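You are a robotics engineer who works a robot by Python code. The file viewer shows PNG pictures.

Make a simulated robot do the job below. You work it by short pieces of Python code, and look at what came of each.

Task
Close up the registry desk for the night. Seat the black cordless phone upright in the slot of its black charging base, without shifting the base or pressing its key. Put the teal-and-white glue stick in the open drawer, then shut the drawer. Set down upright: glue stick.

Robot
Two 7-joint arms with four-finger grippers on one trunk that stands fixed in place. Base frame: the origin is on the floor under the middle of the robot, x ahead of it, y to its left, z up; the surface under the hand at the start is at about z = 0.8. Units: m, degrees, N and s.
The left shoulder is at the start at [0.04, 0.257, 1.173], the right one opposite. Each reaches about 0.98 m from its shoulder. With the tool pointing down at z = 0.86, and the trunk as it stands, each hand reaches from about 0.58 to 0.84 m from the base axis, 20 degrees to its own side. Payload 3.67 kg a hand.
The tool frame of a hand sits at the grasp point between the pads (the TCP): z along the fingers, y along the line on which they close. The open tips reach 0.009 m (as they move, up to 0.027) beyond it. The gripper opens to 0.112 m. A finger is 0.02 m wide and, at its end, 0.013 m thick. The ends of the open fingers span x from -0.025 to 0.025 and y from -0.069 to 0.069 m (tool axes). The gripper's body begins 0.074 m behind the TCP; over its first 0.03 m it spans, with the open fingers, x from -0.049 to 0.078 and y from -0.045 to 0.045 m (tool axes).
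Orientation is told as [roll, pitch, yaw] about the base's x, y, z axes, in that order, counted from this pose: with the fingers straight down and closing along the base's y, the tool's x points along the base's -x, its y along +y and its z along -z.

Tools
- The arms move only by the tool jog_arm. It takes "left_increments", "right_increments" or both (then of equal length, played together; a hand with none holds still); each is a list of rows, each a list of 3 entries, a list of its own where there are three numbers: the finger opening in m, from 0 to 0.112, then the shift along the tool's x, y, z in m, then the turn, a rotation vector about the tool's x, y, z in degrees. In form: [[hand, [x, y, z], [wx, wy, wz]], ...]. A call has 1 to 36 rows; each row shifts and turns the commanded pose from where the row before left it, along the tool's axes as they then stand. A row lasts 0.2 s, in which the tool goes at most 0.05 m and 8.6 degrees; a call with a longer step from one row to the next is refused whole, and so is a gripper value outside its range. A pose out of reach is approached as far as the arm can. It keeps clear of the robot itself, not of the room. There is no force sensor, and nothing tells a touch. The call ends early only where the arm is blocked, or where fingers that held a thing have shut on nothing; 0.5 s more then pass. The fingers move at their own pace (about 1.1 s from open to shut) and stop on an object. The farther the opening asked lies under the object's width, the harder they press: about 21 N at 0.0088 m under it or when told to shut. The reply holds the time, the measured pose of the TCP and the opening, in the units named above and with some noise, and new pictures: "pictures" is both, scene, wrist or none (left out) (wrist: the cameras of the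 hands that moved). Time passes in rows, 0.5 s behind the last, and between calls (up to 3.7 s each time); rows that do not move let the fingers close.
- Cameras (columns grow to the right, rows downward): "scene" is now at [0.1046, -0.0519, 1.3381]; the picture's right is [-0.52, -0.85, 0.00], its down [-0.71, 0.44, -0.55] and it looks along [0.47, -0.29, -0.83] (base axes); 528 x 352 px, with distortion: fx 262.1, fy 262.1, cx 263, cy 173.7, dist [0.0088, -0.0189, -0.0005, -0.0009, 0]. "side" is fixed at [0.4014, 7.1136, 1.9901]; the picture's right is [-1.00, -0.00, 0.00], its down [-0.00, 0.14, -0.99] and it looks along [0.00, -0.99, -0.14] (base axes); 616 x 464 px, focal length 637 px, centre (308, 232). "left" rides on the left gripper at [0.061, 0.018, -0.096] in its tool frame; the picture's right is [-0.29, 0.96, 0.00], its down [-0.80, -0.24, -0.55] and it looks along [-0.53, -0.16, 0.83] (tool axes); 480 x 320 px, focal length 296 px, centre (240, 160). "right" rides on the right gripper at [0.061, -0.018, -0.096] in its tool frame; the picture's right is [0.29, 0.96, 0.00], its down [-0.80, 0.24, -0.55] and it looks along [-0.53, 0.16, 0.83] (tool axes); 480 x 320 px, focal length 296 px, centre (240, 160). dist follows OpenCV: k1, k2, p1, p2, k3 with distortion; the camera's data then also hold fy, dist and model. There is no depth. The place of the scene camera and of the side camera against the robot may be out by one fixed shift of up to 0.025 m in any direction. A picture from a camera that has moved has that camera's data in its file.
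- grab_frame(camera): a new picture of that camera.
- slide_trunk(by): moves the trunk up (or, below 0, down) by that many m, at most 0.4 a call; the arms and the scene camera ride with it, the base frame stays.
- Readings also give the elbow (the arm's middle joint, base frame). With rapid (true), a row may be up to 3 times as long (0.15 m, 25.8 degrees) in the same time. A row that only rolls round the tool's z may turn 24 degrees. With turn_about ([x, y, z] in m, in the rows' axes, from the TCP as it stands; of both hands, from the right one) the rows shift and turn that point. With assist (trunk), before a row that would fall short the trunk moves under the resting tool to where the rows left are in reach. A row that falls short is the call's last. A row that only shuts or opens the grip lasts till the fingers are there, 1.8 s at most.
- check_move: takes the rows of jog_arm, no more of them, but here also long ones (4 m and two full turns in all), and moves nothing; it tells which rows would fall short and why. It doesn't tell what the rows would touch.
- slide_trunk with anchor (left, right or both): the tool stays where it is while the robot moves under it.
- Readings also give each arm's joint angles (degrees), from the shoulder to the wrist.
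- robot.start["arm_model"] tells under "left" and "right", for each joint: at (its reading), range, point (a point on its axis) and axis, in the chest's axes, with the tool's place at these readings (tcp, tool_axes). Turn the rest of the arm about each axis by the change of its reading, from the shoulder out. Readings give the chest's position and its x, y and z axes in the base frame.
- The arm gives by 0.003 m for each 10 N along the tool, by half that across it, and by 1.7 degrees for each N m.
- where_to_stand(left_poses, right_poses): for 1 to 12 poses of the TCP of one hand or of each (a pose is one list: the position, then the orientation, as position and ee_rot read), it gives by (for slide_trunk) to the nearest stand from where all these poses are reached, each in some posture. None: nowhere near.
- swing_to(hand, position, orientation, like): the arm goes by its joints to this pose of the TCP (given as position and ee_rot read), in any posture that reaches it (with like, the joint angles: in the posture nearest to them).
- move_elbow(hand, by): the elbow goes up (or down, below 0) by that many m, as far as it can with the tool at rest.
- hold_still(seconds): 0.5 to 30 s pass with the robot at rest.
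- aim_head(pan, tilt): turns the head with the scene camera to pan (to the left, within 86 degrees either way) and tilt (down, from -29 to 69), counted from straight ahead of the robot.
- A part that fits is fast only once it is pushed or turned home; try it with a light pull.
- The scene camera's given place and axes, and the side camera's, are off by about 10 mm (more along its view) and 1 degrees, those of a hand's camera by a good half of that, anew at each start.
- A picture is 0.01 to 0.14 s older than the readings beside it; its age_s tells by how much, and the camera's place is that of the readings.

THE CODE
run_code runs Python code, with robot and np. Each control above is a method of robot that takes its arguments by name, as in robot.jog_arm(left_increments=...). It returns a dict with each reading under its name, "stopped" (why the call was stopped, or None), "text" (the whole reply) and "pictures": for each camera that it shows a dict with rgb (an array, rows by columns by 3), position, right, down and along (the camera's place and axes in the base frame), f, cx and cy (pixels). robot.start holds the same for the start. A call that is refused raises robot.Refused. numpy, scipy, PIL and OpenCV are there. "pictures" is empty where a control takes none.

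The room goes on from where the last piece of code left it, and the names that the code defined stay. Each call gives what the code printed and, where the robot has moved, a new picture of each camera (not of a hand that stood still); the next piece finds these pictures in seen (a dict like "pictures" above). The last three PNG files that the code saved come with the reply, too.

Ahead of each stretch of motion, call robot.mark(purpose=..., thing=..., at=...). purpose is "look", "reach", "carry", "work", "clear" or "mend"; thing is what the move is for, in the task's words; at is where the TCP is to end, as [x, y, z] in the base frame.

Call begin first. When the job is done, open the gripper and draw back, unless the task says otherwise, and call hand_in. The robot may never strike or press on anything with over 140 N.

Request:
begin()

```text
The code runs in /workdir/runs/start0.
time: 0.0
left_position: [0.4998, -0.0818, 1.028]
left_ee_rot: [0.1, 0.0, -0.1]
left_width: 0.1118
left_joint angles: [88.6, 11.9, -78.0, 91.3, -91.3, 101.7, -100.9]
left_elbow: [0.3939, 0.3003, 1.1721]
right_position: [0.4449, -0.5438, 1.0972]
right_ee_rot: [0.1, 0.0, 0.0]
right_width: 0.1118
right_joint angles: [17.3, 100.6, -3.8, 104.4, 103.4, -100.4, 13.6]
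right_elbow: [0.0511, -0.5992, 1.2418]
trunk travel left (down, up): [-0.294, 0.22]
chest position: [0.0065, -0.0028, 1.1724]
chest axes: [[1.0, 0.0, -0.0041], [0.0, 1.0, 0.0024], [0.0041, -0.0024, 1.0]]
head pan, tilt: [-31.6, 56.3]
at 0 s; pictures: scene, right, left, side
```

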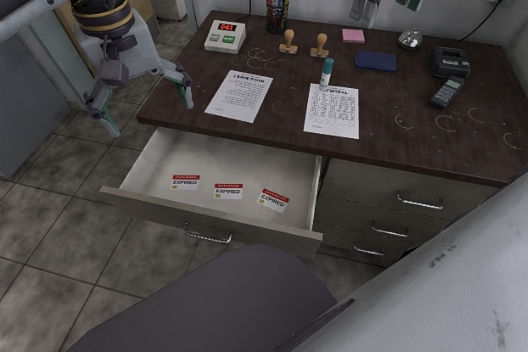

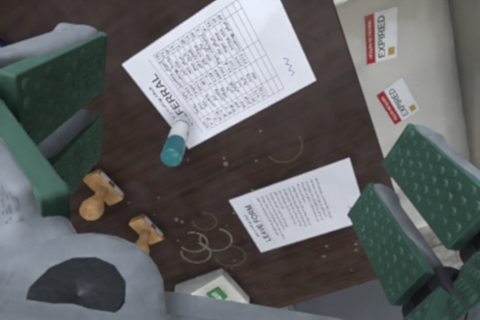

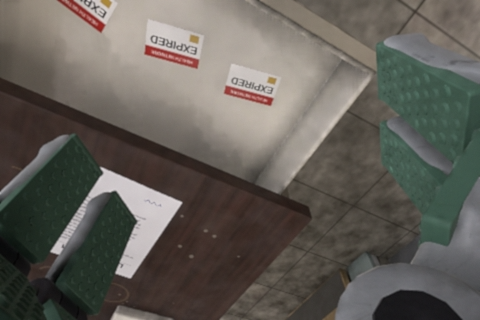

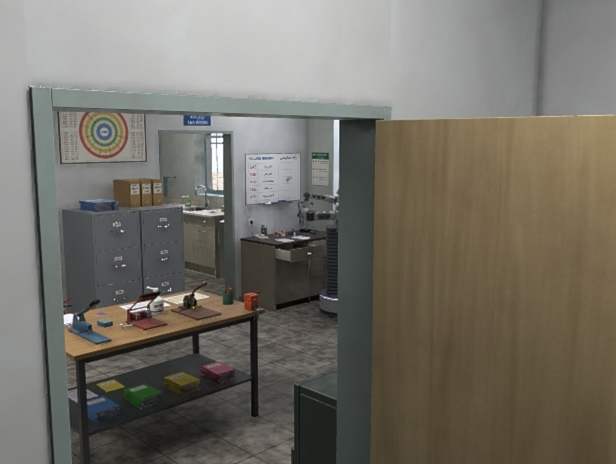

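```python
import cv2, json
from PIL import Image
s=robot.start
print(s.keys())
print(s['arm_model'])
for k,v in s['pictures'].items():
    print(k,{a:b for a,b in v.items() if a!='rgb'})
def save(im,name,sc=2,box=None):
    if box: im=im[box[1]:box[3],box[0]:box[2]]
    Image.fromarray(cv2.resize(im,None,fx=sc,fy=sc,interpolation=cv2.INTER_CUBIC)).save(name)
save(s['pictures']['scene']['rgb'],'a.png',3)
save(s['pictures']['scene']['rgb'],'b.png',8,(390,20,510,130))
```

```text
dict_keys(['stopped', 'text', 'time', 'left_position', 'left_ee_rot', 'left_width', 'left_joint angles', 'left_elbow', 'right_position', 'right_ee_rot', 'right_width', 'right_joint angles', 'right_elbow', 'trunk travel left (down, up)', 'chest position', 'chest axes', 'head pan, tilt', 'pictures', 'arm_model'])
{'left': {'at': [88.63, 11.86, -77.95, 91.27, -91.29, 101.68, -100.9], 'range': [[-66.0, 170.0], [-23.0, 147.0], [-147.0, 147.0], [2.0, 144.0], [-164.0, 164.0], [-115.0, 115.0], [-172.0, 172.0]], 'point': [[0.0353, 0.1839, 0.0006], [0.0353, 0.2594, 0.0004], [0.1384, 0.2811, -0.0017], [0.3858, 0.3007, 0.0001], [0.441, 0.1838, 0.0261], [0.4909, -0.0773, 0.0825], [0.4913, -0.0775, 0.0275]], 'axis': [[0.0, -1.0, 0.0024], [0.0199, 0.0024, 0.9998], [-0.9785, -0.2055, 0.02], [0.0234, -0.2066, -0.9781], [-0.1835, 0.9609, -0.2074], [0.982, 0.1889, 0.0067], [-0.0075, 0.0037, 1.0]], 'slides': [False, False, False, False, False, False, False], 'tcp': [0.4925, -0.0781, -0.139], 'tool_axes': [[-1.0, 0.0001, -0.0075], [0.0001, 1.0, -0.0037], [0.0075, -0.0037, -1.0]]}, 'right': {'at': [17.3, 100.64, -3.82, 104.41, 103.38, -100.4, 13.65], 'range': [[-66.0, 170.0], [-23.0, 147.0], [-147.0, 147.0], [2.0, 144.0], [-164.0, 164.0], [-115.0, 115.0], [-172.0, 172.0]], 'point': [[0.0352, -0.1782, 0.0015], [0.0352,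 -0.2537, 0.0017], [0.0294, -0.3573, 0.0205], [0.0471, -0.5993, 0.0721], [0.1752, -0.6004, 0.1034], [0.4345, -0.537, 0.154], [0.4349, -0.5372, 0.099]], 'axis': [[0.0, -1.0, 0.0024], [-0.9536, -0.0007, -0.3012], [-0.0556, -0.9824, 0.1785], [-0.2319, 0.1866, 0.9547], [0.9544, 0.2332, 0.1862], [0.2364, -0.9716, 0.005], [0.0069, -0.0034, -1.0]], 'slides': [False, False, False, False, False, False, False], 'tcp': [0.436, -0.5378, -0.0675], 'tool_axes': [[-1.0, -0.0005, -0.0069], [-0.0005, 1.0, -0.0034], [0.0069, -0.0034, -1.0]]}}
scene {'position': array([ 0.1046, -0.0519,  1.3381]), 'right': array([-5.235e-01, -8.521e-01,  1.000e-04]), 'down': array([-0.7114,  0.437 , -0.5504]), 'along': array([ 0.4689, -0.2881, -0.8349]), 'f': 262.1, 'cx': 263.0, 'cy': 173.7, 'fy': 262.1, 'dist': array([ 0.0088, -0.0189, -0.0005, -0.0009,  0.    ]), 'model': 'radial', 'age_s': 0.045}
right {'position': array([ 0.384 , -0.5602,  1.1926]), 'right': array([-0.2885,  0.9575,  0.0018]), 'down': array([0.7979, 0.2392, 0.5533]), 'along': array([ 0.5293,  0.161 , -0.8329]), 'f': 296.3, 'cx': 240.0, 'cy': 160.0, 'age_s': 0.032}
left {'position': array([ 0.4412, -0.0658,  1.1241]), 'right': array([0.2875, 0.9578, 0.0012]), 'down': array([ 0.7972, -0.24  ,  0.554 ]), 'along': array([ 0.5309, -0.1584, -0.8325]), 'f': 296.3, 'cx': 240.0, 'cy': 160.0, 'age_s': 0.033}
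side {'position': array([0.4014, 7.1136, 1.9901]), 'right': array([-1.    , -0.0034,  0.    ]), 'down': array([-5.000e-04,  1.446e-01, -9.895e-01]), 'along': array([ 0.0034, -0.9895, -0.1446]), 'f': 637.4, 'cx': 308.0, 'cy': 232.0, 'age_s': 0.033}
at 0 s; pictures: a.png, b.png
```

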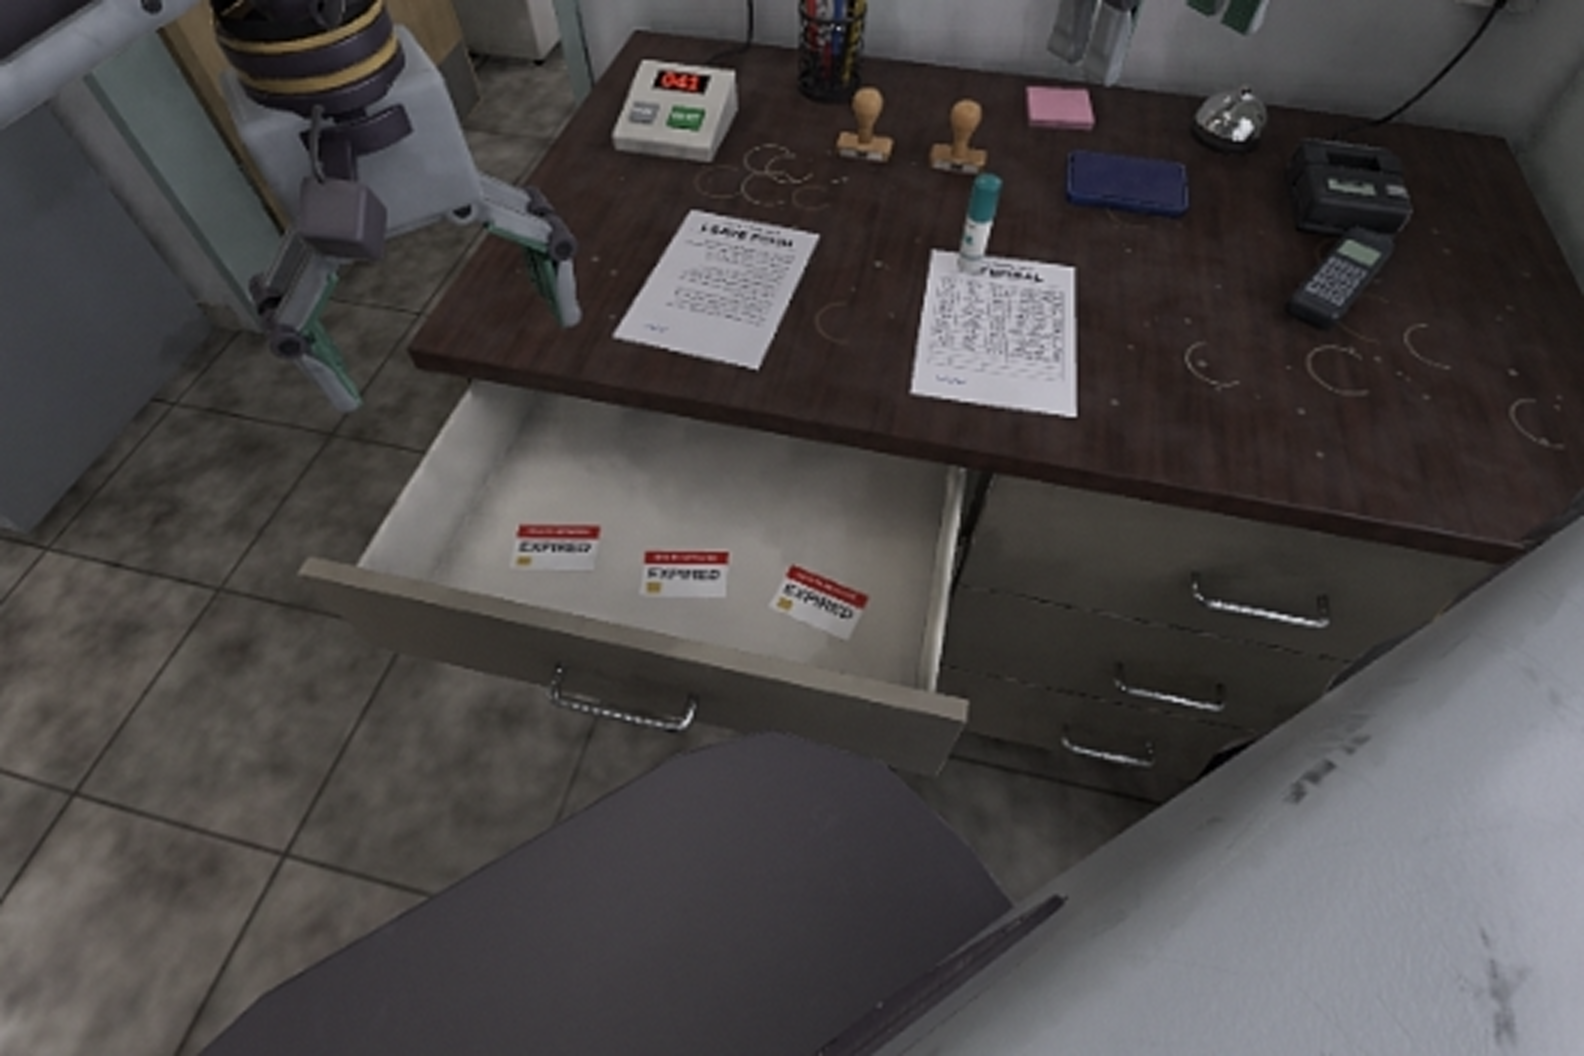

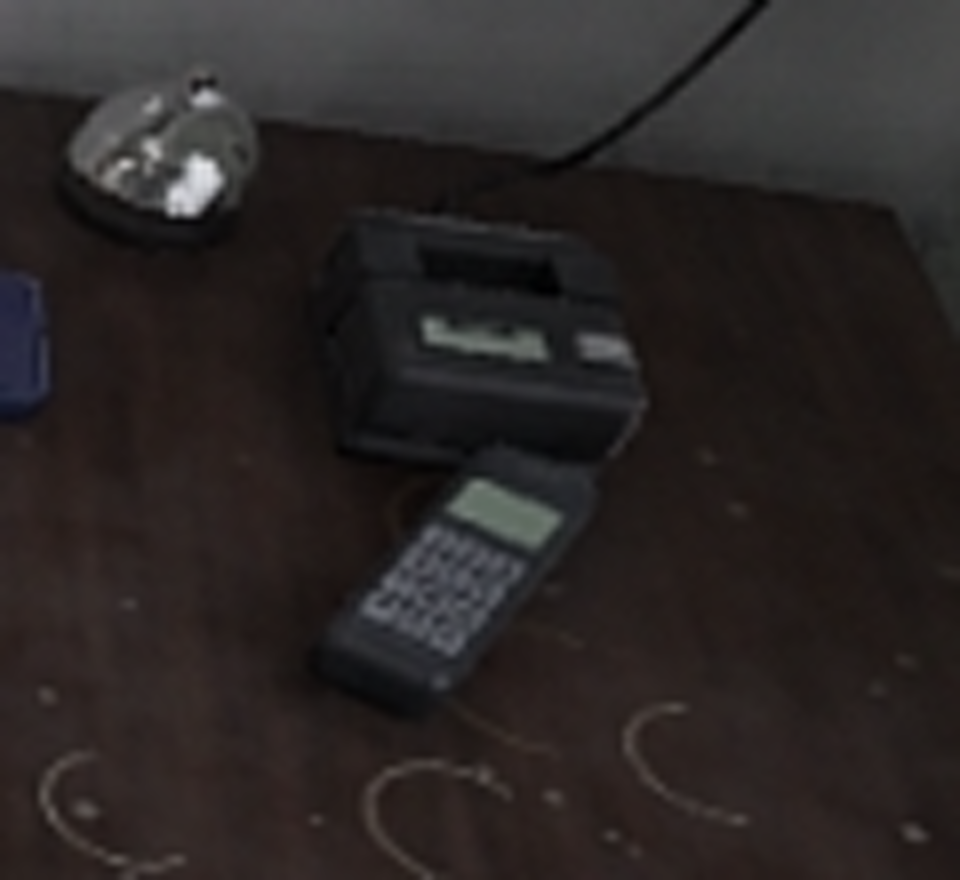

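```python
from scipy.spatial.transform import Rotation as Rot
from scipy.optimize import least_squares
np.set_printoptions(precision=4,suppress=True)
def ray(c,u,v):
    if 'dist' in c:
        K=np.array([[c['f'],0,c['cx']],[0,c.get('fy',c['f']),c['cy']],[0,0,1]])
        x,y=cv2.undistortPoints(np.array([[[u,v]]],float),K,np.array(c['dist'],float)).ravel()
    else: x,y=(u-c['cx'])/c['f'],(v-c['cy'])/c['f']
    d=np.array(c['along'])+x*np.array(c['right'])+y*np.array(c['down'])
    return np.array(c['position']),d/np.linalg.norm(d)
def onz(c,u,v,z):
    o,d=ray(c,u,v); return o+d*(z-o[2])/d[2]
def proj(c,P):
    P=np.atleast_2d(P)-c['position']
    x=P@c['right']/(P@c['along']); y=P@c['down']/(P@c['along'])
    if 'dist' in c:
        k1,k2,p1,p2,k3=c['dist']; r=x*x+y*y; q=1+k1*r+k2*r*r+k3*r**3
        x,y=x*q+2*p1*x*y+p2*(r+2*x*x), y*q+p1*(r+2*y*y)+2*p2*x*y
    return np.stack([c['cx']+c['f']*x,c['cy']+c['f']*y],-1)
def tri(obs):
    A=np.zeros((3,3));b=np.zeros(3);rs=[ray(*o) for o in obs]
    for o,d in rs:
        M=np.eye(3)-np.outer(d,d);A+=M;b+=M@o
    P=np.linalg.solve(A,b)
    return P,[round(float(np.linalg.norm(np.cross(P-o,d))),4) for o,d in rs]
P0=s['pictures']
save(P0['right']['rgb'],'a.png',3)
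save(P0['left']['rgb'],'b.png',3)
save(P0['side']['rgb'],'c.png',8,(230,180,350,320))
```

```text
at 0 s; pictures: a.png, b.png, c.png
```

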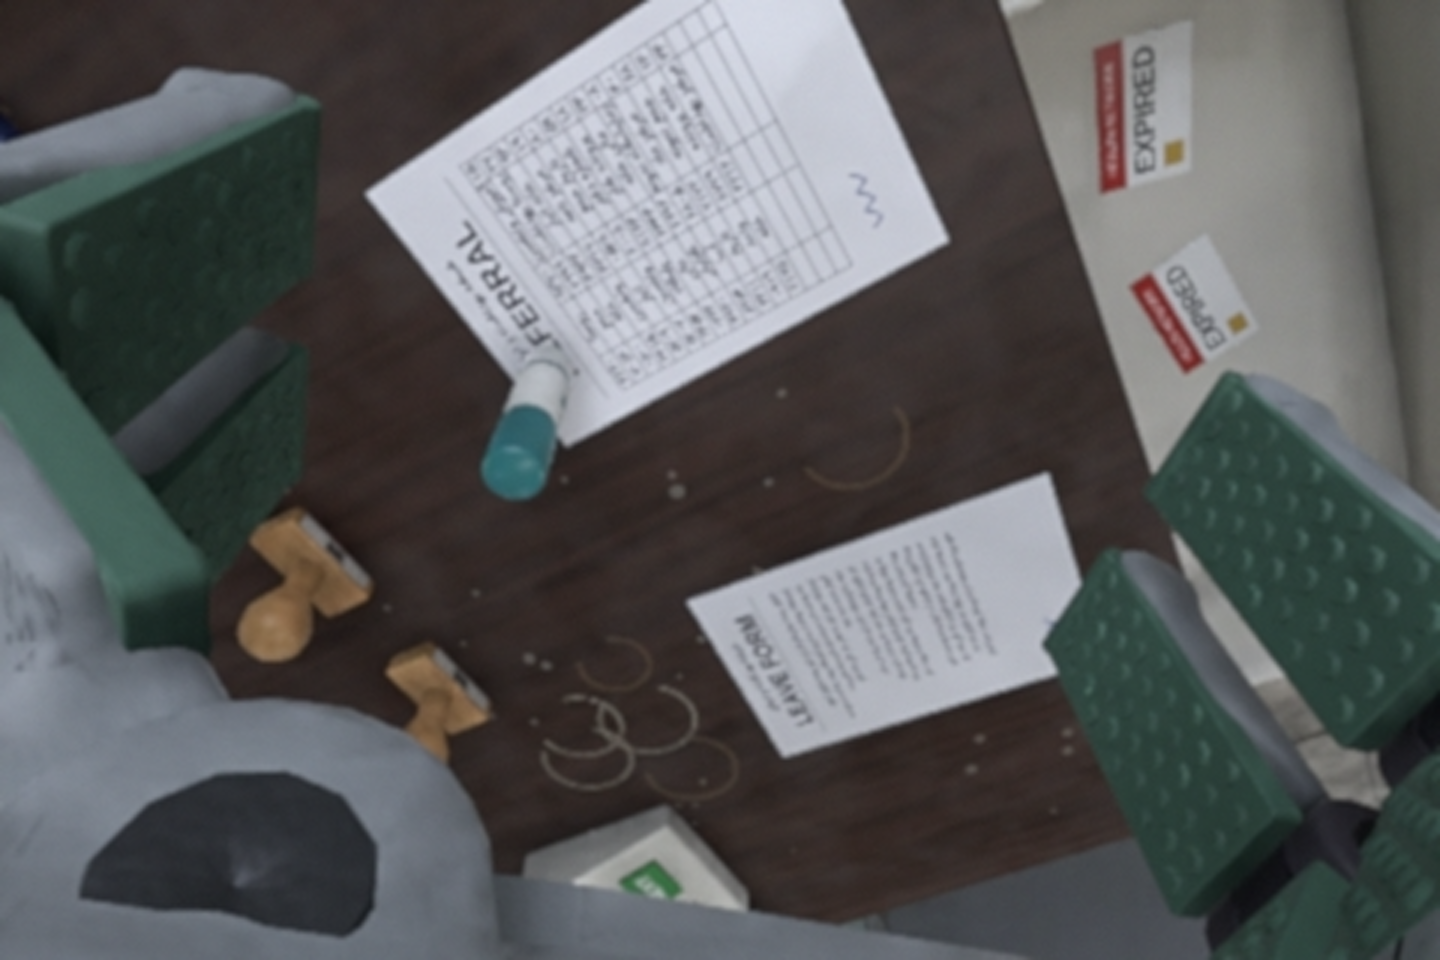

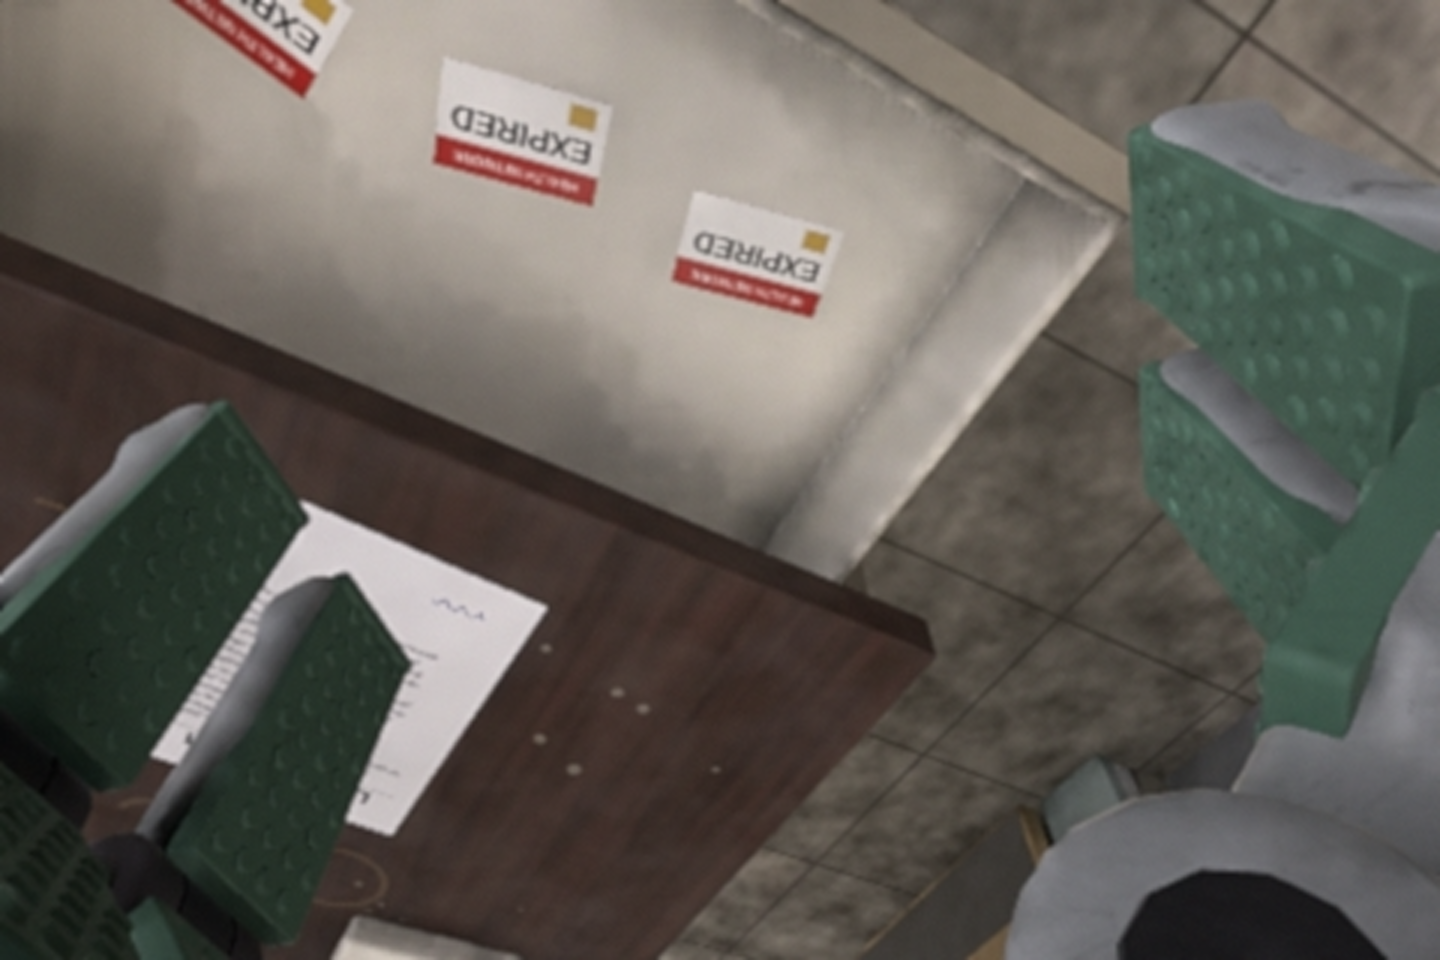

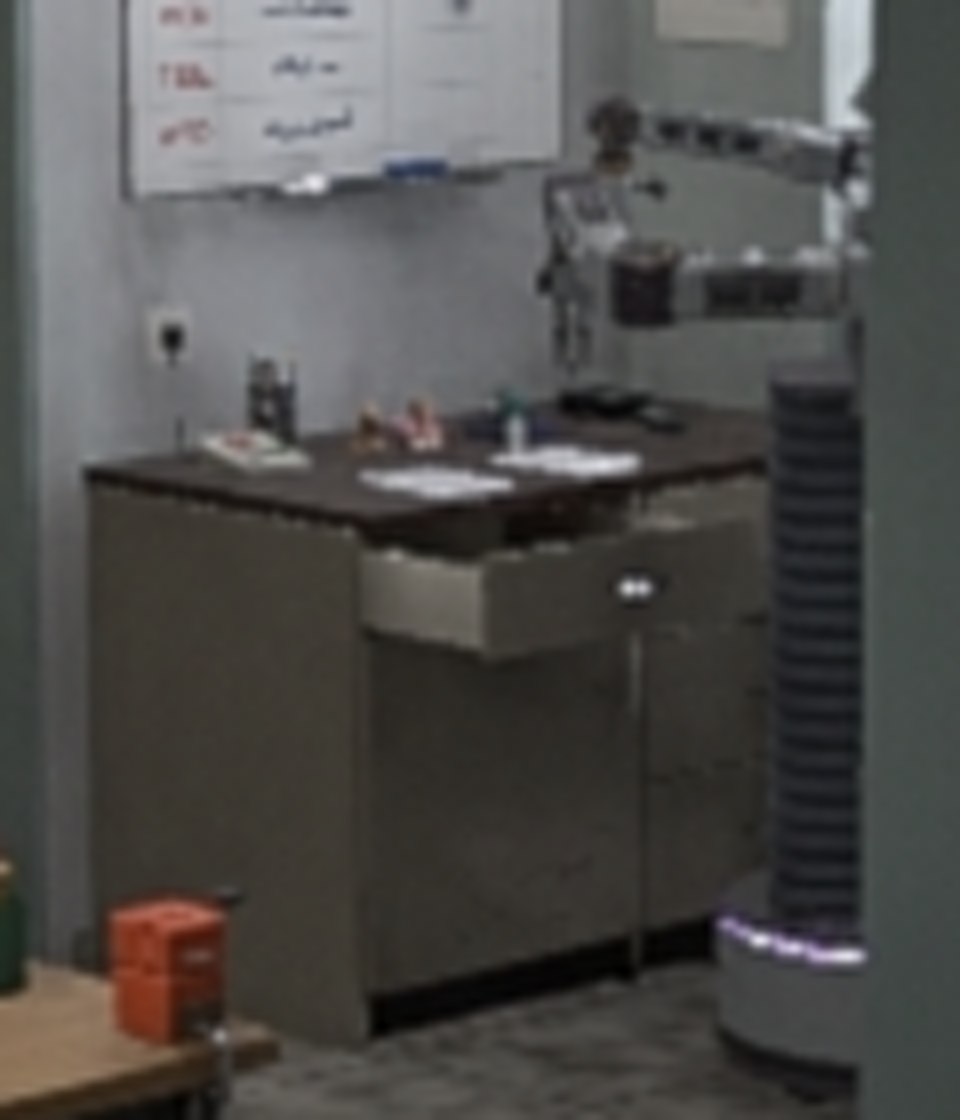

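```python
S,R0,L0=P0['scene'],P0['right'],P0['left']
F={'S0':S,'R0':R0,'L0':L0}
OB={
'rA':{'S0':(932,250),'R0':(567,447)},
'rB':{'S0':(1075,266),'R0':(365,193)},
'rC':{'S0':(911,393),'R0':(950,240)},
'lTL':{'S0':(691,210),'R0':(785,757),'L0':(393,836)},
'lTR':{'S0':(819,234),'R0':(686,601),'L0':(151,757)},
'lBL':{'S0':(614,336),'L0':(548,606)},
'lBR':{'S0':(759,368),'R0':(1048,472)},
'dFL':{'S0':(411,349),'L0':(934,655)},
'c1':{'S0':(524,561),'L0':(816,241)},
'c2':{'S0':(653,587),'L0':(583,117),'R0':(1238,322)},
'c3':{'S0':(785,604),'L0':(318,8),'R0':(1174,154)},
'gtop':{'S0':(988,181),'R0':(513,470)},
'drFL':{'S0':(358,566),'L0':(1122,216)},
}
OB={k:{c:(u/3,v/3) for c,(u,v) in o.items()} for k,o in OB.items()}
for k,o in OB.items():
    print(k,*tri([(F[c],*uv) for c,uv in o.items()]))
for n,(u,v) in dict(FL=(411,349),FR=(1520,548),BL=(637,30),BR=(1505,138)).items(): print(n,onz(S,u/3,v/3,0.8))
```

```text
rA [ 0.6462 -0.5674  0.7784] [0.0038, 0.0038]
rB [ 0.5411 -0.6833  0.7775] [0.0017, 0.0017]
rC [ 0.4818 -0.4176  0.7831] [0.002, 0.002]
lTL [ 0.8309 -0.3763  0.7981] [0.0128, 0.0042, 0.0094]
lTR [ 0.7278 -0.4761  0.7922] [0.0104, 0.0012, 0.0106]
lBL [ 0.6668 -0.2074  0.8221] [0.0103, 0.0103]
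lBR [ 0.5848 -0.3113  0.7838] [0.002, 0.002]
dFL [ 0.8855 -0.0403  0.7   ] [0.0108, 0.0108]
c1 [ 0.6265 -0.0474  0.5995] [0.0133, 0.0133]
c2 [ 0.5148 -0.1495  0.6262] [0.0142, 0.0139, 0.0028]
c3 [ 0.4289 -0.2547  0.6282] [0.0151, 0.0143, 0.0039]
gtop [ 0.6015 -0.5847  0.8791] [0.0016, 0.0016]
drFL [0.6242 0.089  0.7022] [0.0082, 0.0082]
FL [ 0.7634 -0.033   0.8   ]
FR [ 0.0748 -0.7277  0.8   ]
BL [ 1.2136 -0.4857  0.8   ]
BR [ 0.4257 -1.2866  0.8   ]
at 0 s; pictures: none, as the robot has not moved
```

```python
CAMOF={'S':'scene','R':'right','L':'left'}
def corr(c,e):
    M=np.stack([c['right'],c['down'],c['along']],1)
    U,_,Vt=np.linalg.svd(M);M=U@Vt
    M2=M@Rot.from_rotvec(e[3:6]).as_matrix()
    d=dict(c);d['position']=np.array(c['position'])+M@e[:3]
    d['right'],d['down'],d['along']=M2.T
    return d
PLANE={k:'desk' for k in ['rA','rB','rC','lTL','lTR','lBL','lBR','dFL']}
PLANE.update({k:'floor' for k in ['c1','c2','c3']})
E={k:np.zeros(6) for k in 'SRL'}
SIG={'S':[.014,.014,.018]+[np.radians(1)]*3,'R':[.004,.004,.006]+[np.radians(.55)]*3,'L':[.004,.004,.006]+[np.radians(.55)]*3}
def bundle(px=0.5,verbose=True):
    global E,PT,PZ,COV
    names=[k for k in OB if len(OB[k])>1 or k in PLANE]; pls=sorted(set(PLANE.values()))
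    X0=[]
    for k in names:
        o=OB[k]
        if len(o)>1: X0.append(tri([(corr(F[c],E[c[0]]),*uv) for c,uv in o.items()])[0])
        else:
            (c,uv),=o.items(); X0.append(onz(corr(F[c],E[c[0]]),*uv,0.78))
    x0=np.concatenate([E['S'],E['R'],E['L'],[0.75]*len(pls),np.ravel(X0)])
    def res(x):
        e={'S':x[:6],'R':x[6:12],'L':x[12:18]};pz=dict(zip(pls,x[18:18+len(pls)]));X=x[18+len(pls):].reshape(-1,3)
        C={c:corr(F[c],e[c[0]]) for c in F}
        r=[e[k]/SIG[k] for k in 'SRL']
        for k,P in zip(names,X):
            for c,uv in OB[k].items(): r.append((proj(C[c],P)[0]-uv)/px)
            if k in PLANE: r.append([(P[2]-pz[PLANE[k]])/0.0005])
        return np.concatenate(r)
    o=least_squares(res,x0,loss='soft_l1',f_scale=2,x_scale=0.01)
    x=o.x;E={'S':x[:6],'R':x[6:12],'L':x[12:18]};PZ=dict(zip(pls,x[18:18+len(pls)]));PT=dict(zip(names,x[18+len(pls):].reshape(-1,3)))
    COV=np.linalg.inv(o.jac.T@o.jac);sd=np.sqrt(np.diag(COV))
    print('cost',o.cost,PZ,sd[18:18+len(pls)])
    for i,k in enumerate('SRL'): print(k,E[k][:3],np.degrees(E[k][3:]),sd[6*i:6*i+3],np.degrees(sd[6*i+3:6*i+6]))
    if verbose:
        sp=sd[18+len(pls):].reshape(-1,3)
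        for k,q in zip(names,sp): print(k,PT[k],q,{c:np.round(proj(cam(c),PT[k])[0]-uv,1).tolist() for c,uv in OB[k].items()})
def cam(c): return corr(F[c],E[c[0]])
bundle()
zd=PZ['desk']
Sc=cam('S0')
for n,(u,v) in dict(FL=(411,349),FR=(1520,548),BL=(637,30),BR=(1505,138)).items(): print(n,onz(Sc,u/3,v/3,zd))
for n,(u,v,h) in dict(pBL=(322,642,.025),pBR=(440,692,.025),pTL=(492,445,.025),pTR=(602,482,.025),sBL=(418,247,.05),sBR=(553,260,.05),sFL=(424,282,.05),sFR=(562,297,.05),bFL=(340,452,0),bFR=(610,472,0)).items(): print(n,onz(Sc,390+u/8,20+v/8,zd+h))
```

```text
cost 23.98707019497582 {'desk': np.float64(0.8071928568805403), 'floor': np.float64(0.6468988764483377)} [0.0068 0.0094]
S [ 0.01   -0.0078  0.0199] [ 0.9971  0.2319 -0.0158] [0.0066 0.0067 0.007 ] [0.4124 0.4456 0.3396]
R [-0.0011  0.0049 -0.0022] [0.6462 0.2162 0.0387] [0.004  0.0042 0.0047] [0.3741 0.4354 0.3856]
L [ 0.0003 -0.0058  0.0003] [-0.3196 -0.5969  0.5373] [0.0039 0.0044 0.0045] [0.3831 0.4834 0.369 ]
rA [ 0.6311 -0.5658  0.8072] [0.0059 0.0054 0.0068] {'S0': [-0.3, -0.3], 'R0': [-0.0, -0.2]}
rB [ 0.5311 -0.6747  0.8072] [0.0052 0.0067 0.0068] {'S0': [0.0, 0.2], 'R0': [-0.0, 0.1]}
rC [ 0.4769 -0.4241  0.8072] [0.0045 0.004  0.0068] {'S0': [-0.2, 0.0], 'R0': [-0.1, -0.1]}
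lTL [ 0.8201 -0.3836  0.8076] [0.0082 0.0047 0.0068] {'S0': [0.5, 0.1], 'R0': [-0.4, -1.0], 'L0': [1.0, 0.1]}
lTR [ 0.717  -0.4782  0.8066] [0.0069 0.0049 0.0069] {'S0': [-0.8, -0.3], 'R0': [0.3, 1.7], 'L0': [-1.8, -0.4]}
lBL [ 0.6822 -0.2271  0.8072] [0.0065 0.004  0.0068] {'S0': [-0.0, 0.4], 'L0': [-0.0, 0.2]}
lBR [ 0.5746 -0.3231  0.8073] [0.0051 0.004  0.0068] {'S0': [-0.1, 0.2], 'R0': [-0.1, 0.0]}
dFL [ 0.7676 -0.0592  0.8072] [0.0083 0.0056 0.0068] {'S0': [0.0, -0.4], 'L0': [0.0, -0.2]}
c1 [ 0.607  -0.0638  0.6469] [0.0066 0.0056 0.0094] {'S0': [0.4, -0.3], 'L0': [0.2, -0.1]}
c2 [ 0.5099 -0.1606  0.6469] [0.0055 0.0046 0.0094] {'S0': [0.5, 0.3], 'L0': [0.1, 0.0], 'R0': [0.1, 0.3]}
c3 [ 0.4271 -0.2617  0.6469] [0.0051 0.0041 0.0093] {'S0': [0.2, -0.1], 'L0': [0.2, 0.2], 'R0': [0.1, -0.3]}
gtop [ 0.5893 -0.5827  0.9009] [0.0054 0.0052 0.0061] {'S0': [0.2, 0.2], 'R0': [0.0, 0.1]}
drFL [0.5941 0.0574 0.7586] [0.0065 0.0068 0.009 ] {'S0': [-0.5, -0.0], 'L0': [-0.2, -0.0]}
FL [ 0.7661 -0.0588  0.8072]
FR [ 0.0906 -0.7368  0.8072]
BL [ 1.2297 -0.5122  0.8072]
BR [ 0.4396 -1.3105  0.8072]
pBL [ 0.3672 -0.7856  0.8322]
pBR [ 0.3283 -0.7996  0.8322]
pTL [ 0.4082 -0.939   0.8322]
pTR [ 0.3715 -0.956   0.8322]
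sBL [ 0.4917 -0.9834  0.8572]
sBR [ 0.4576 -1.0239  0.8572]
sFL [ 0.4744 -0.964   0.8572]
sFR [ 0.4394 -1.0037  0.8572]
bFL [ 0.4523 -0.9247  0.8072]
bFR [ 0.3869 -1.0097  0.8072]
at 0 s; pictures: none, as the robot has not moved
```

```python
AM=s['arm_model']
RB=np.diag([-1.,1,-1])
def e2R(e): return Rot.from_euler('xyz',e,degrees=True).as_matrix()@RB
def R2e(R): return Rot.from_matrix(R@RB.T).as_euler('xyz',degrees=True)
last=s
def fk(h,q,dz=0,full=False,st=None):
    st=st or last
    m=AM[h];R=np.eye(3);t=np.zeros(3);pts=[];axs=[]
    for i in range(7):
        a=np.array(m['axis'][i]);a/=np.linalg.norm(a);p=np.array(m['point'][i])
        pts.append(R@p+t);axs.append(R@a)
        Ri=cv2.Rodrigues(a*np.radians(q[i]-m['at'][i]))[0]
        t=t+R@(p-Ri@p);R=R@Ri
    C=np.array(st['chest axes']).T;c=np.array(st['chest position'])+[0,0,dz]
    P=C@(R@np.array(m['tcp'])+t)+c;Rt=C@R@np.array(m['tool_axes']).T
    if full: return P,Rt,np.array(pts)@C.T+c,np.array(axs)@C.T
    return P,Rt
def ik(h,P,R,q0,dz=0,it=80):
    q=np.array(q0,float);rg=np.array(AM[h]['range'])
    for _ in range(it):
        p,r,pts,ax=fk(h,q,dz,True)
        e=np.r_[P-p,0.3*Rot.from_matrix(R@r.T).as_rotvec()]
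        if np.linalg.norm(e)<2e-4: break
        J=np.r_[np.cross(ax,p-pts).T,0.3*ax.T]
        d=np.degrees(J.T@np.linalg.solve(J@J.T+1e-4*np.eye(6),e))
        lock=((q<=rg[:,0]+2.01)&(d<0))|((q>=rg[:,1]-2.01)&(d>0))
        if lock.any():
            J[:,lock]=0;d=np.degrees(J.T@np.linalg.solve(J@J.T+1e-4*np.eye(6),e))
        d*=min(1,15/np.abs(d).max());q=np.clip(q+d,rg[:,0]+2,rg[:,1]-2)
    return q,np.linalg.norm(e)
print(fk('right',s['right_joint angles']),fk('left',s['left_joint angles']))
def hd(a): a=np.radians(a);return np.array([np.cos(a),np.sin(a),0])
Z=np.array([0,0,1.])
def ori(az,el,camfar):
    # tool z: el=0 straight down, el=90 horizontal along az ; camfar: tool x along az when down (on top when horizontal)
    e=np.radians(el);z=-Z*np.cos(e)+hd(az)*np.sin(e);x=hd(az)*np.cos(e)+Z*np.sin(e)
    if not camfar:x=-x
    return np.stack([x,np.cross(z,x),z],1)
q0=s['right_joint angles']
rng=np.random.default_rng(0)
for camfar in (0,1):
  for tilt in (0,15,25):
    for dz in (0,-0.1):
        out=[]
        for j7 in ([13] if not camfar else [-150,150]):
            qq=list(q0);qq[6]=j7
            q,e=ik('right',np.array([.375,-.895,.825]),ori(-75,-tilt,camfar),qq,dz)
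            qp=q.copy();es=[e]
            for t in np.linspace(0,1,16)[1:]:
                P=np.array([.375,-.895,.825])*(1-t)+t*np.array([.466,-.994,.98])+Z*0.05*np.sin(np.pi*t)
                q,e=ik('right',P,ori(-75+32*t,-tilt+90*t,camfar),q,dz);es.append(e)
            print(camfar,tilt,dz,np.round(qp),round(es[0],4),np.round(q),round(max(es[1:]),4))
```

```text
(array([ 0.4423, -0.5403,  1.1018]), array([[-1.    , -0.0016,  0.0031],
       [-0.0015,  1.    ,  0.    ],
       [-0.0031,  0.    , -1.    ]])) (array([ 0.4984, -0.0801,  1.0306]), array([[-1.    , -0.0001,  0.0029],
       [-0.0001,  1.    , -0.    ],
       [-0.0029, -0.    , -1.    ]]))
0 0 0 [ 36.  78. -40.  38.  87. -81.  31.] 0.0001 [ 62.  95. -97.  64. -58. -31. 169.] 0.0002
0 0 -0.1 [ 35.  82. -25.  44.  79. -92.  33.] 0.0 [  91.  103. -104.   71.  -45.  -16.  141.] 0.0001
0 15 0 [ 67.  62. -16.   4.  38. -97.  11.] 0.0385 [-12.  57.  41.  67.  47. -24.   2.] 0.0191
0 15 -0.1 [  69.   66.  -10.   16.   32. -108.   14.] 0.0357 [  6.  54.  49.  71.  40. -41.  -9.] 0.0107
0 25 0 [  71.   62.  -18.    4.   35. -105.    7.] 0.0839 [ 67.  64.  25.   4.  43. -35. -54.] 0.0807
0 25 -0.1 [  72.   66.  -13.   16.   32. -113.   11.] 0.0744 [ 15.  56.  46.  67.  35. -55. -10.] 0.0496
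1 0 0 [  37.   78.  -41.   38.   87.  -80. -149.] 0.0001 [ 63.  95. -98.  64. -58. -31. -11.] 0.0002
1 0 0 [-64. 106.   3.   4. 162. -96. 170.] 0.2442 [-64. 105.  45.   4. 162. -51. 123.] 0.2488
1 0 -0.1 [  35.   82.  -27.   44.   79.  -92. -147.] 0.0 [  92.  103. -105.   71.  -45.  -16.  -40.] 0.0001
code5:30: RuntimeWarning: divide by zero encountered in scalar divide
  d*=min(1,15/np.abs(d).max());q=np.clip(q+d,rg[:,0]+2,rg[:,1]-2)
1 0 -0.1 [-64. 109.   1.   4. 162. -97. 170.] 0.1695 [-64. 107.  49.   4. 162. -45. 122.] 0.1822
1 15 0 [  67.   62.  -17.    4.   39.  -97. -169.] 0.0383 [ -23.  112.  -39.   67.  133.   25. -169.] 0.1299
1 15 0 [-64. 105.  -0.  33. 162. -76. 170.] 0.1315 [-64. 107.  33.   4. 162. -54. 134.] 0.2082
1 15 -0.1 [  70.   66.  -10.   16.   32. -107. -166.] 0.0374 [ -21.   66.   49.   71.   49.  -30. -170.] 0.0106
1 15 -0.1 [-64. 110.  -1.  21. 162. -91. 170.] 0.1235 [-64. 110.  35.   4. 162. -48. 135.] 0.1405
1 25 0 [  71.   62.  -18.    4.   36. -105. -170.] 0.0797 [  66.   99.  -86.   65.   62.  -11. -137.] 0.0564
1 25 0 [-64. 106.  -1.  32. 162. -83. 170.] 0.1454 [-64. 109.  26.   4. 162. -58. 141.] 0.1828
1 25 -0.1 [  72.   66.  -14.   16.   34. -113. -167.] 0.0708 [ 101.  101.  -98.   67.   69.  -28. -161.] 0.0468
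1 25 -0.1 [-64. 110.  -2.  21. 162. -97. 170.] 0.1334 [-64. 112.  26.   4. 162. -52. 143.] 0.1191
at 0 s; pictures: none, as the robot has not moved
```

```python
from scipy.spatial.transform import Slerp
from scipy.ndimage import gaussian_filter1d
def pose(h,st=None):
    st=st or last
    return np.array(st[h+'_position']),e2R(st[h+'_ee_rot'])
WID={'left':0.112,'right':0.112}
def plan(h,wps,w=None,step=0.035,rot=7.0,blend=0.6,start=None,nmin=2):
    P,R=start or pose(h)
    Ps=[P]+[np.array(a[0],float) for a in wps];Rs=[R]+[a[1] for a in wps]
    L=[max(np.linalg.norm(Ps[i+1]-Ps[i])/(wps[i][2] if len(wps[i])>2 else step),np.degrees(Rot.from_matrix(Rs[i].T@Rs[i+1]).magnitude())/rot,1e-3) for i in range(len(wps))]
    T=np.r_[0,np.cumsum(L)];sl=Slerp(T,Rot.from_matrix(Rs))
    pad=1.0;n=max(nmin,int(np.ceil(T[-1]+2*pad-0.5)))
    ts=np.linspace(-pad,T[-1]+pad,n+1)[1:]
    k=np.linspace(-pad,pad,21);wt=np.exp(-.5*(k/blend)**2);wt/=wt.sum()
    rows=[];w0=WID[h];w=w0 if w is None else w
    for i,t in enumerate(ts):
        tt=np.clip(t+k,0,T[-1])
        p=np.array([np.interp(tt,T,np.array(Ps)[:,j])@wt for j in range(3)]);r=sl(tt).mean(wt).as_matrix()
        rows.append([float(w),(R.T@(p-P)).tolist(),np.degrees(Rot.from_matrix(R.T@r).as_rotvec()).tolist()]);P,R=p,r
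    return rows
def show(r,hs=('right',)):
    print('t',r['time'],'stopped',r['stopped'])
    for h in hs: print(h,r[h+'_position'],r[h+'_ee_rot'],r[h+'_width'],r[h+'_joint angles'],r[h+'_elbow'])
    print('chest',r['chest position'])
def run(h,rows,**k):
    global last
    r=robot.jog_arm(**{h+'_increments':rows},**k);last=r;WID[h]=rows[-1][0];show(r,(h,));return r
def chk(h,rows): print(len(rows),robot.check_move(**{h+'_increments':rows})['text'])
Pr,Rr=pose('right',s)
MR={k:Rr.T@(R0[k]-(Pr if k=='position' else 0)) for k in ('position','right','down','along')}
def vcam(P,R):
    c={k:R@v for k,v in MR.items()};c['position']=c['position']+P;c.update(f=296.3,cx=240,cy=160);return c
ph=np.array([[.3672,-.7856,.832],[.3283,-.7996,.832],[.3715,-.956,.832],[.4082,-.939,.832]])
sl_=np.array([[.4917,-.9834,.857],[.4576,-1.0239,.857],[.4394,-1.0037,.857],[.4744,-.964,.857]])
bs=np.array([[.4523,-.9247,.81],[.3869,-1.0097,.81],[.47,-1.08,.81],[.535,-1.0,.81]])
def poly(im,c,Q,col,sc=1,closed=True,off=(0,0)):
    cv2.polylines(im,[np.round(((proj(c,Q)-off)*sc-0.5)*16).astype(np.int32)],closed,col,1,cv2.LINE_AA,4)
def tilt(az,a): return Rot.from_rotvec(np.radians(a)*np.cross(-Z,hd(az))).as_matrix()
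W1=(np.array([.39,-.87,1.04]),tilt(-65,22)@e2R([0,0,45]))
W2=(np.array([.43,-.97,.98]),tilt(-62,28)@e2R([0,0,100]))
W3=(np.array([.375,-.895,.90]),ori(-75,0,1))
ims=[]
for W in (W1,W2,W3):
    im=R0['rgb'].copy();c=vcam(*W)
    for Q,col in ((ph,(255,0,0)),(sl_,(255,255,0)),(bs,(0,255,255))): poly(im,c,Q,col)
    ims.append(im)
save(np.hstack(ims),'a.png',1)
chk('right',plan('right',[W1,W2,W3]))
```

```text
24 every row is in reach
at 0 s; pictures: scene, side, a.png
```

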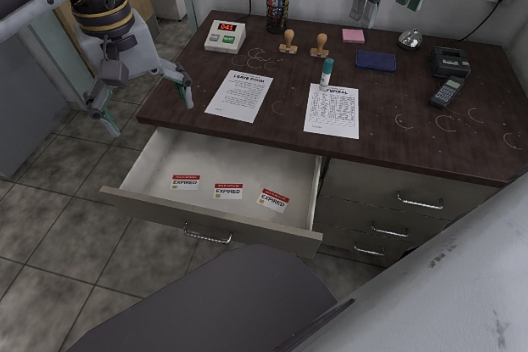

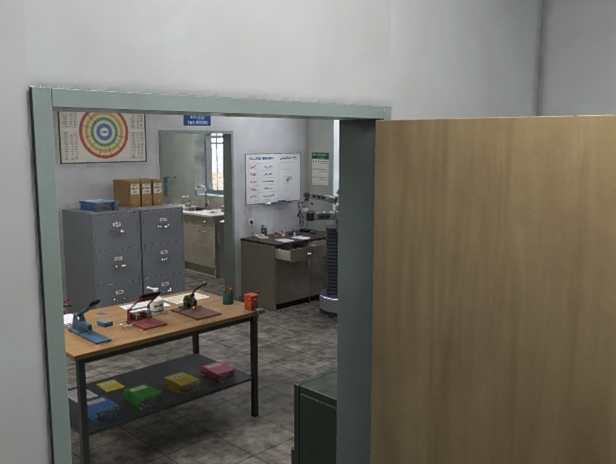

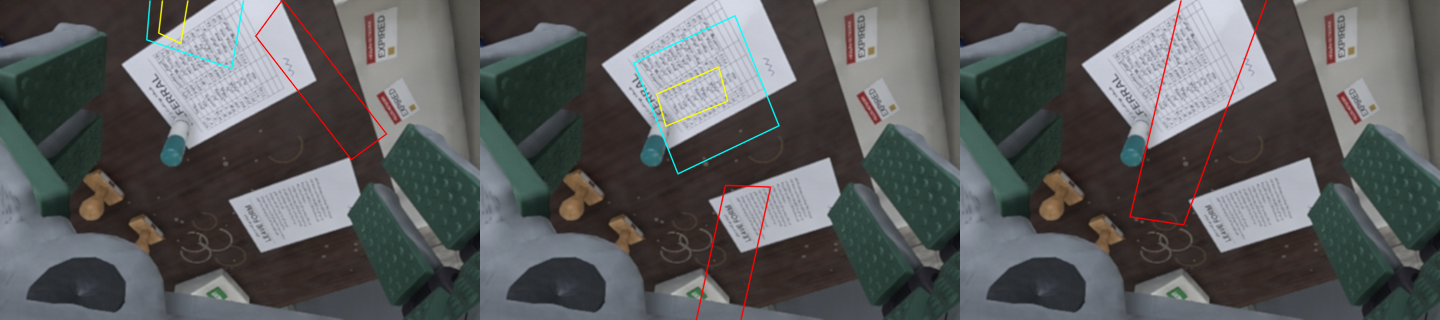

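```python
def avg(name,n=8):
    fr=[robot.grab_frame(camera=name)['pictures'][name] for _ in range(n)]
    c=dict(fr[-1]);c['rgbf']=np.mean([f['rgb'] for f in fr],0);c['rgb']=np.round(c['rgbf']).astype(np.uint8)
    for k in ('position','right','down','along'): c[k]=np.mean([f[k] for f in fr],0)
    return c
def gam(c,g=0.6):
    im=c.get('rgbf',c['rgb']);return np.clip(255*(im/255.)**g,0,255).astype(np.uint8)
W1=(np.array([.41,-.87,1.03]),tilt(-62,32)@e2R([0,0,35]))
print(proj(vcam(*W1),np.r_[ph,sl_,bs]))
rows=plan('right',[W1]);chk('right',rows)
robot.mark(purpose='reach',thing='black cordless phone',at=[.375,-.895,.825])
run('right',rows)
F['R1']=avg('right',4)
save(gam(F['R1']),'a.png',3)
```

```text
[[433.9246 157.8535]
 [479.2967 122.2145]
 [331.9717 -12.2719]
 [305.6147  32.5862]
 [207.3147  45.8263]
 [209.7095 -13.6366]
 [233.8227  -8.8843]
 [228.66    52.1392]
 [283.6988  71.9471]
 [294.8558 -45.702 ]
 [201.2005 -41.7994]
 [199.442   56.8832]]
12 every row is in reach
t 3.6 stopped None
right [0.4082, -0.8678, 1.0327] [-31.9, 4.0, 33.8] 0.1118 [35.1, 113.0, -48.7, 86.2, 85.0, -57.5, -46.8] [-0.0106, -0.587, 1.2819]
chest [0.006, -0.0033, 1.1725]
at 4 s; pictures: scene, right, side, a.png
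```

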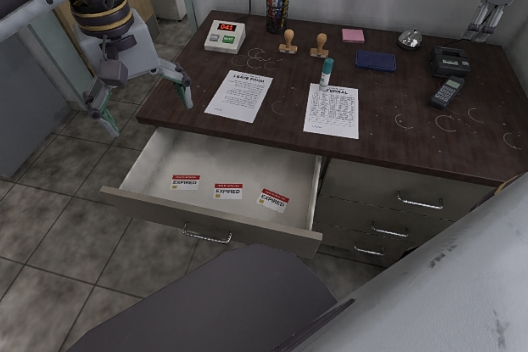

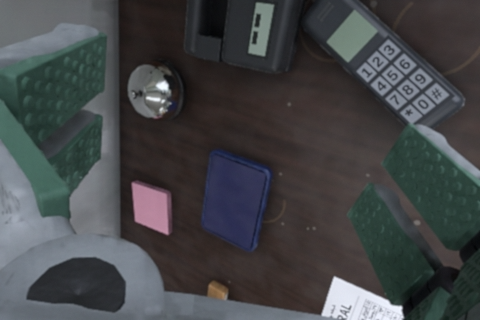

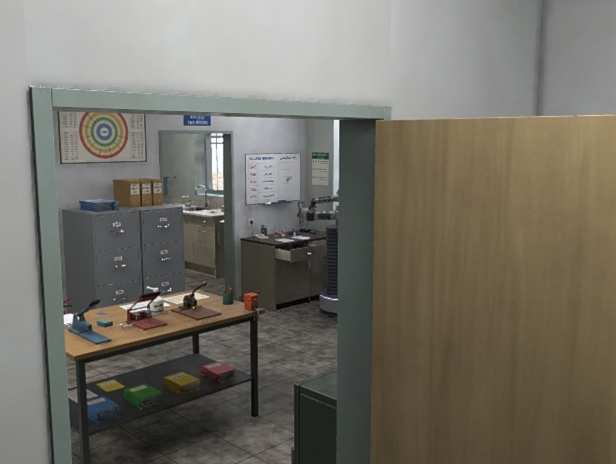

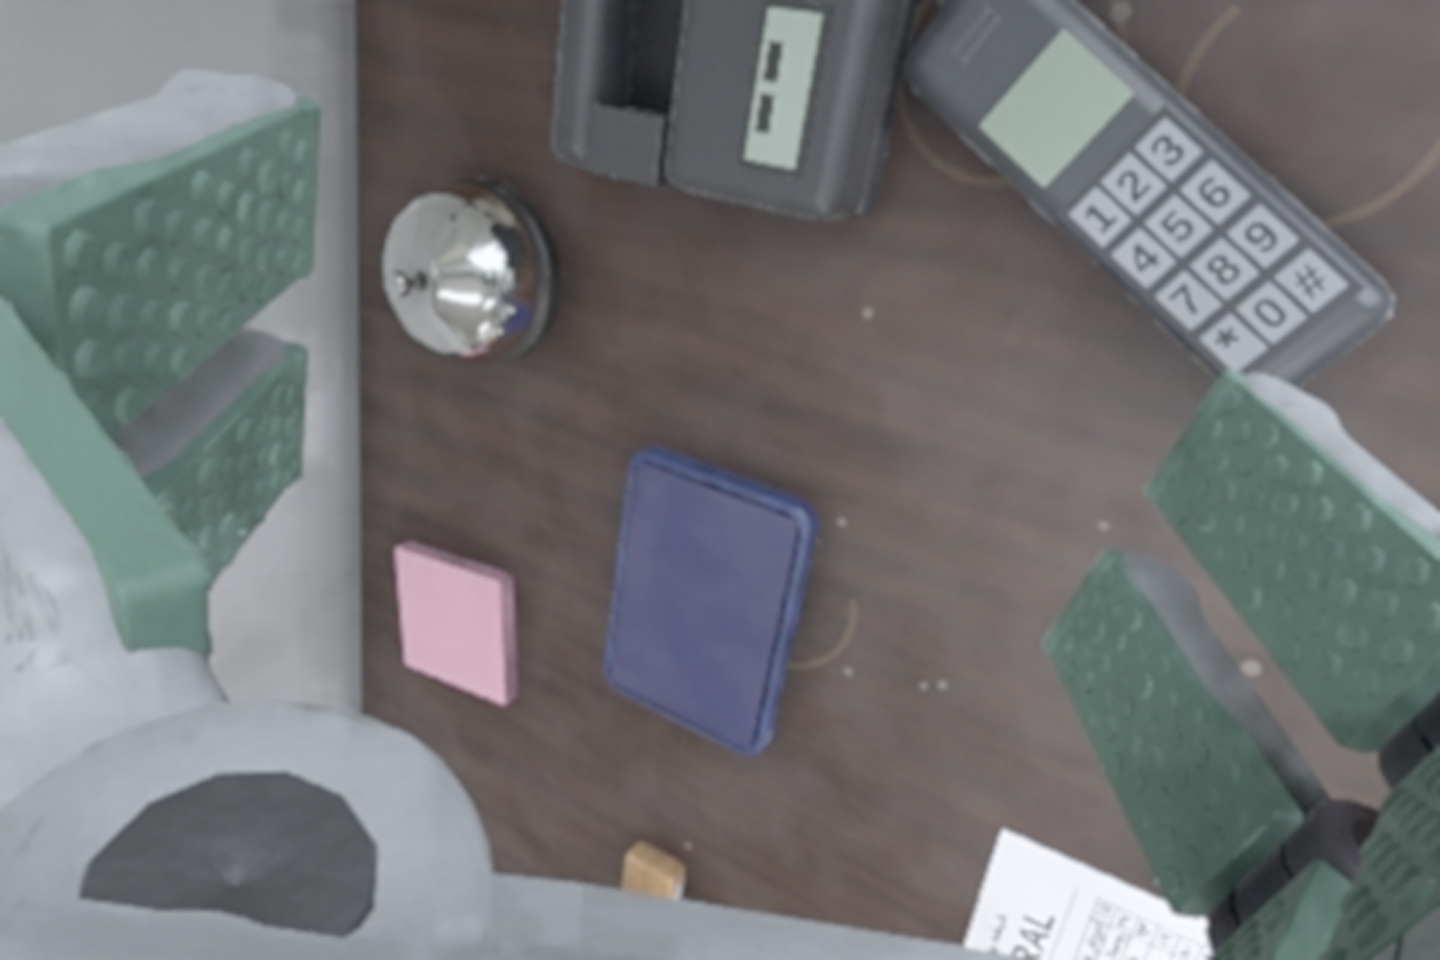

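```python
F['S1']=avg('scene',6)
W2=(np.array([.42,-.955,.97]),tilt(-62,22)@e2R([0,0,98]))
print(vcam(*W2)['position'],proj(vcam(*W2),np.r_[ph,sl_,bs]))
rows=plan('right',[W2]);chk('right',rows)
run('right',rows)
F['R2']=avg('right',6)
save(gam(F['R2']),'a.png',3)
```

```text
[ 0.4256 -0.9774  1.082 ] [[216.2449 309.7068]
 [259.0012 313.7479]
 [293.0762 149.868 ]
 [245.6049 149.5907]
 [167.4014  52.2874]
 [233.4569  18.8383]
 [244.6065  57.4109]
 [179.0919  87.5985]
 [196.0409 139.4291]
 [301.3725  84.3704]
 [250.7323 -39.3665]
 [142.4744  20.0727]]
11 every row is in reach
t 6.3 stopped None
right [0.4217, -0.956, 0.9701] [-7.9, 20.3, 96.8] 0.1118 [38.7, 86.4, -31.8, 49.5, 74.7, -73.1, -135.7] [0.0848, -0.6058, 1.1607]
chest [0.0041, -0.0042, 1.1721]
at 6 s; pictures: scene, right, side, a.png
```

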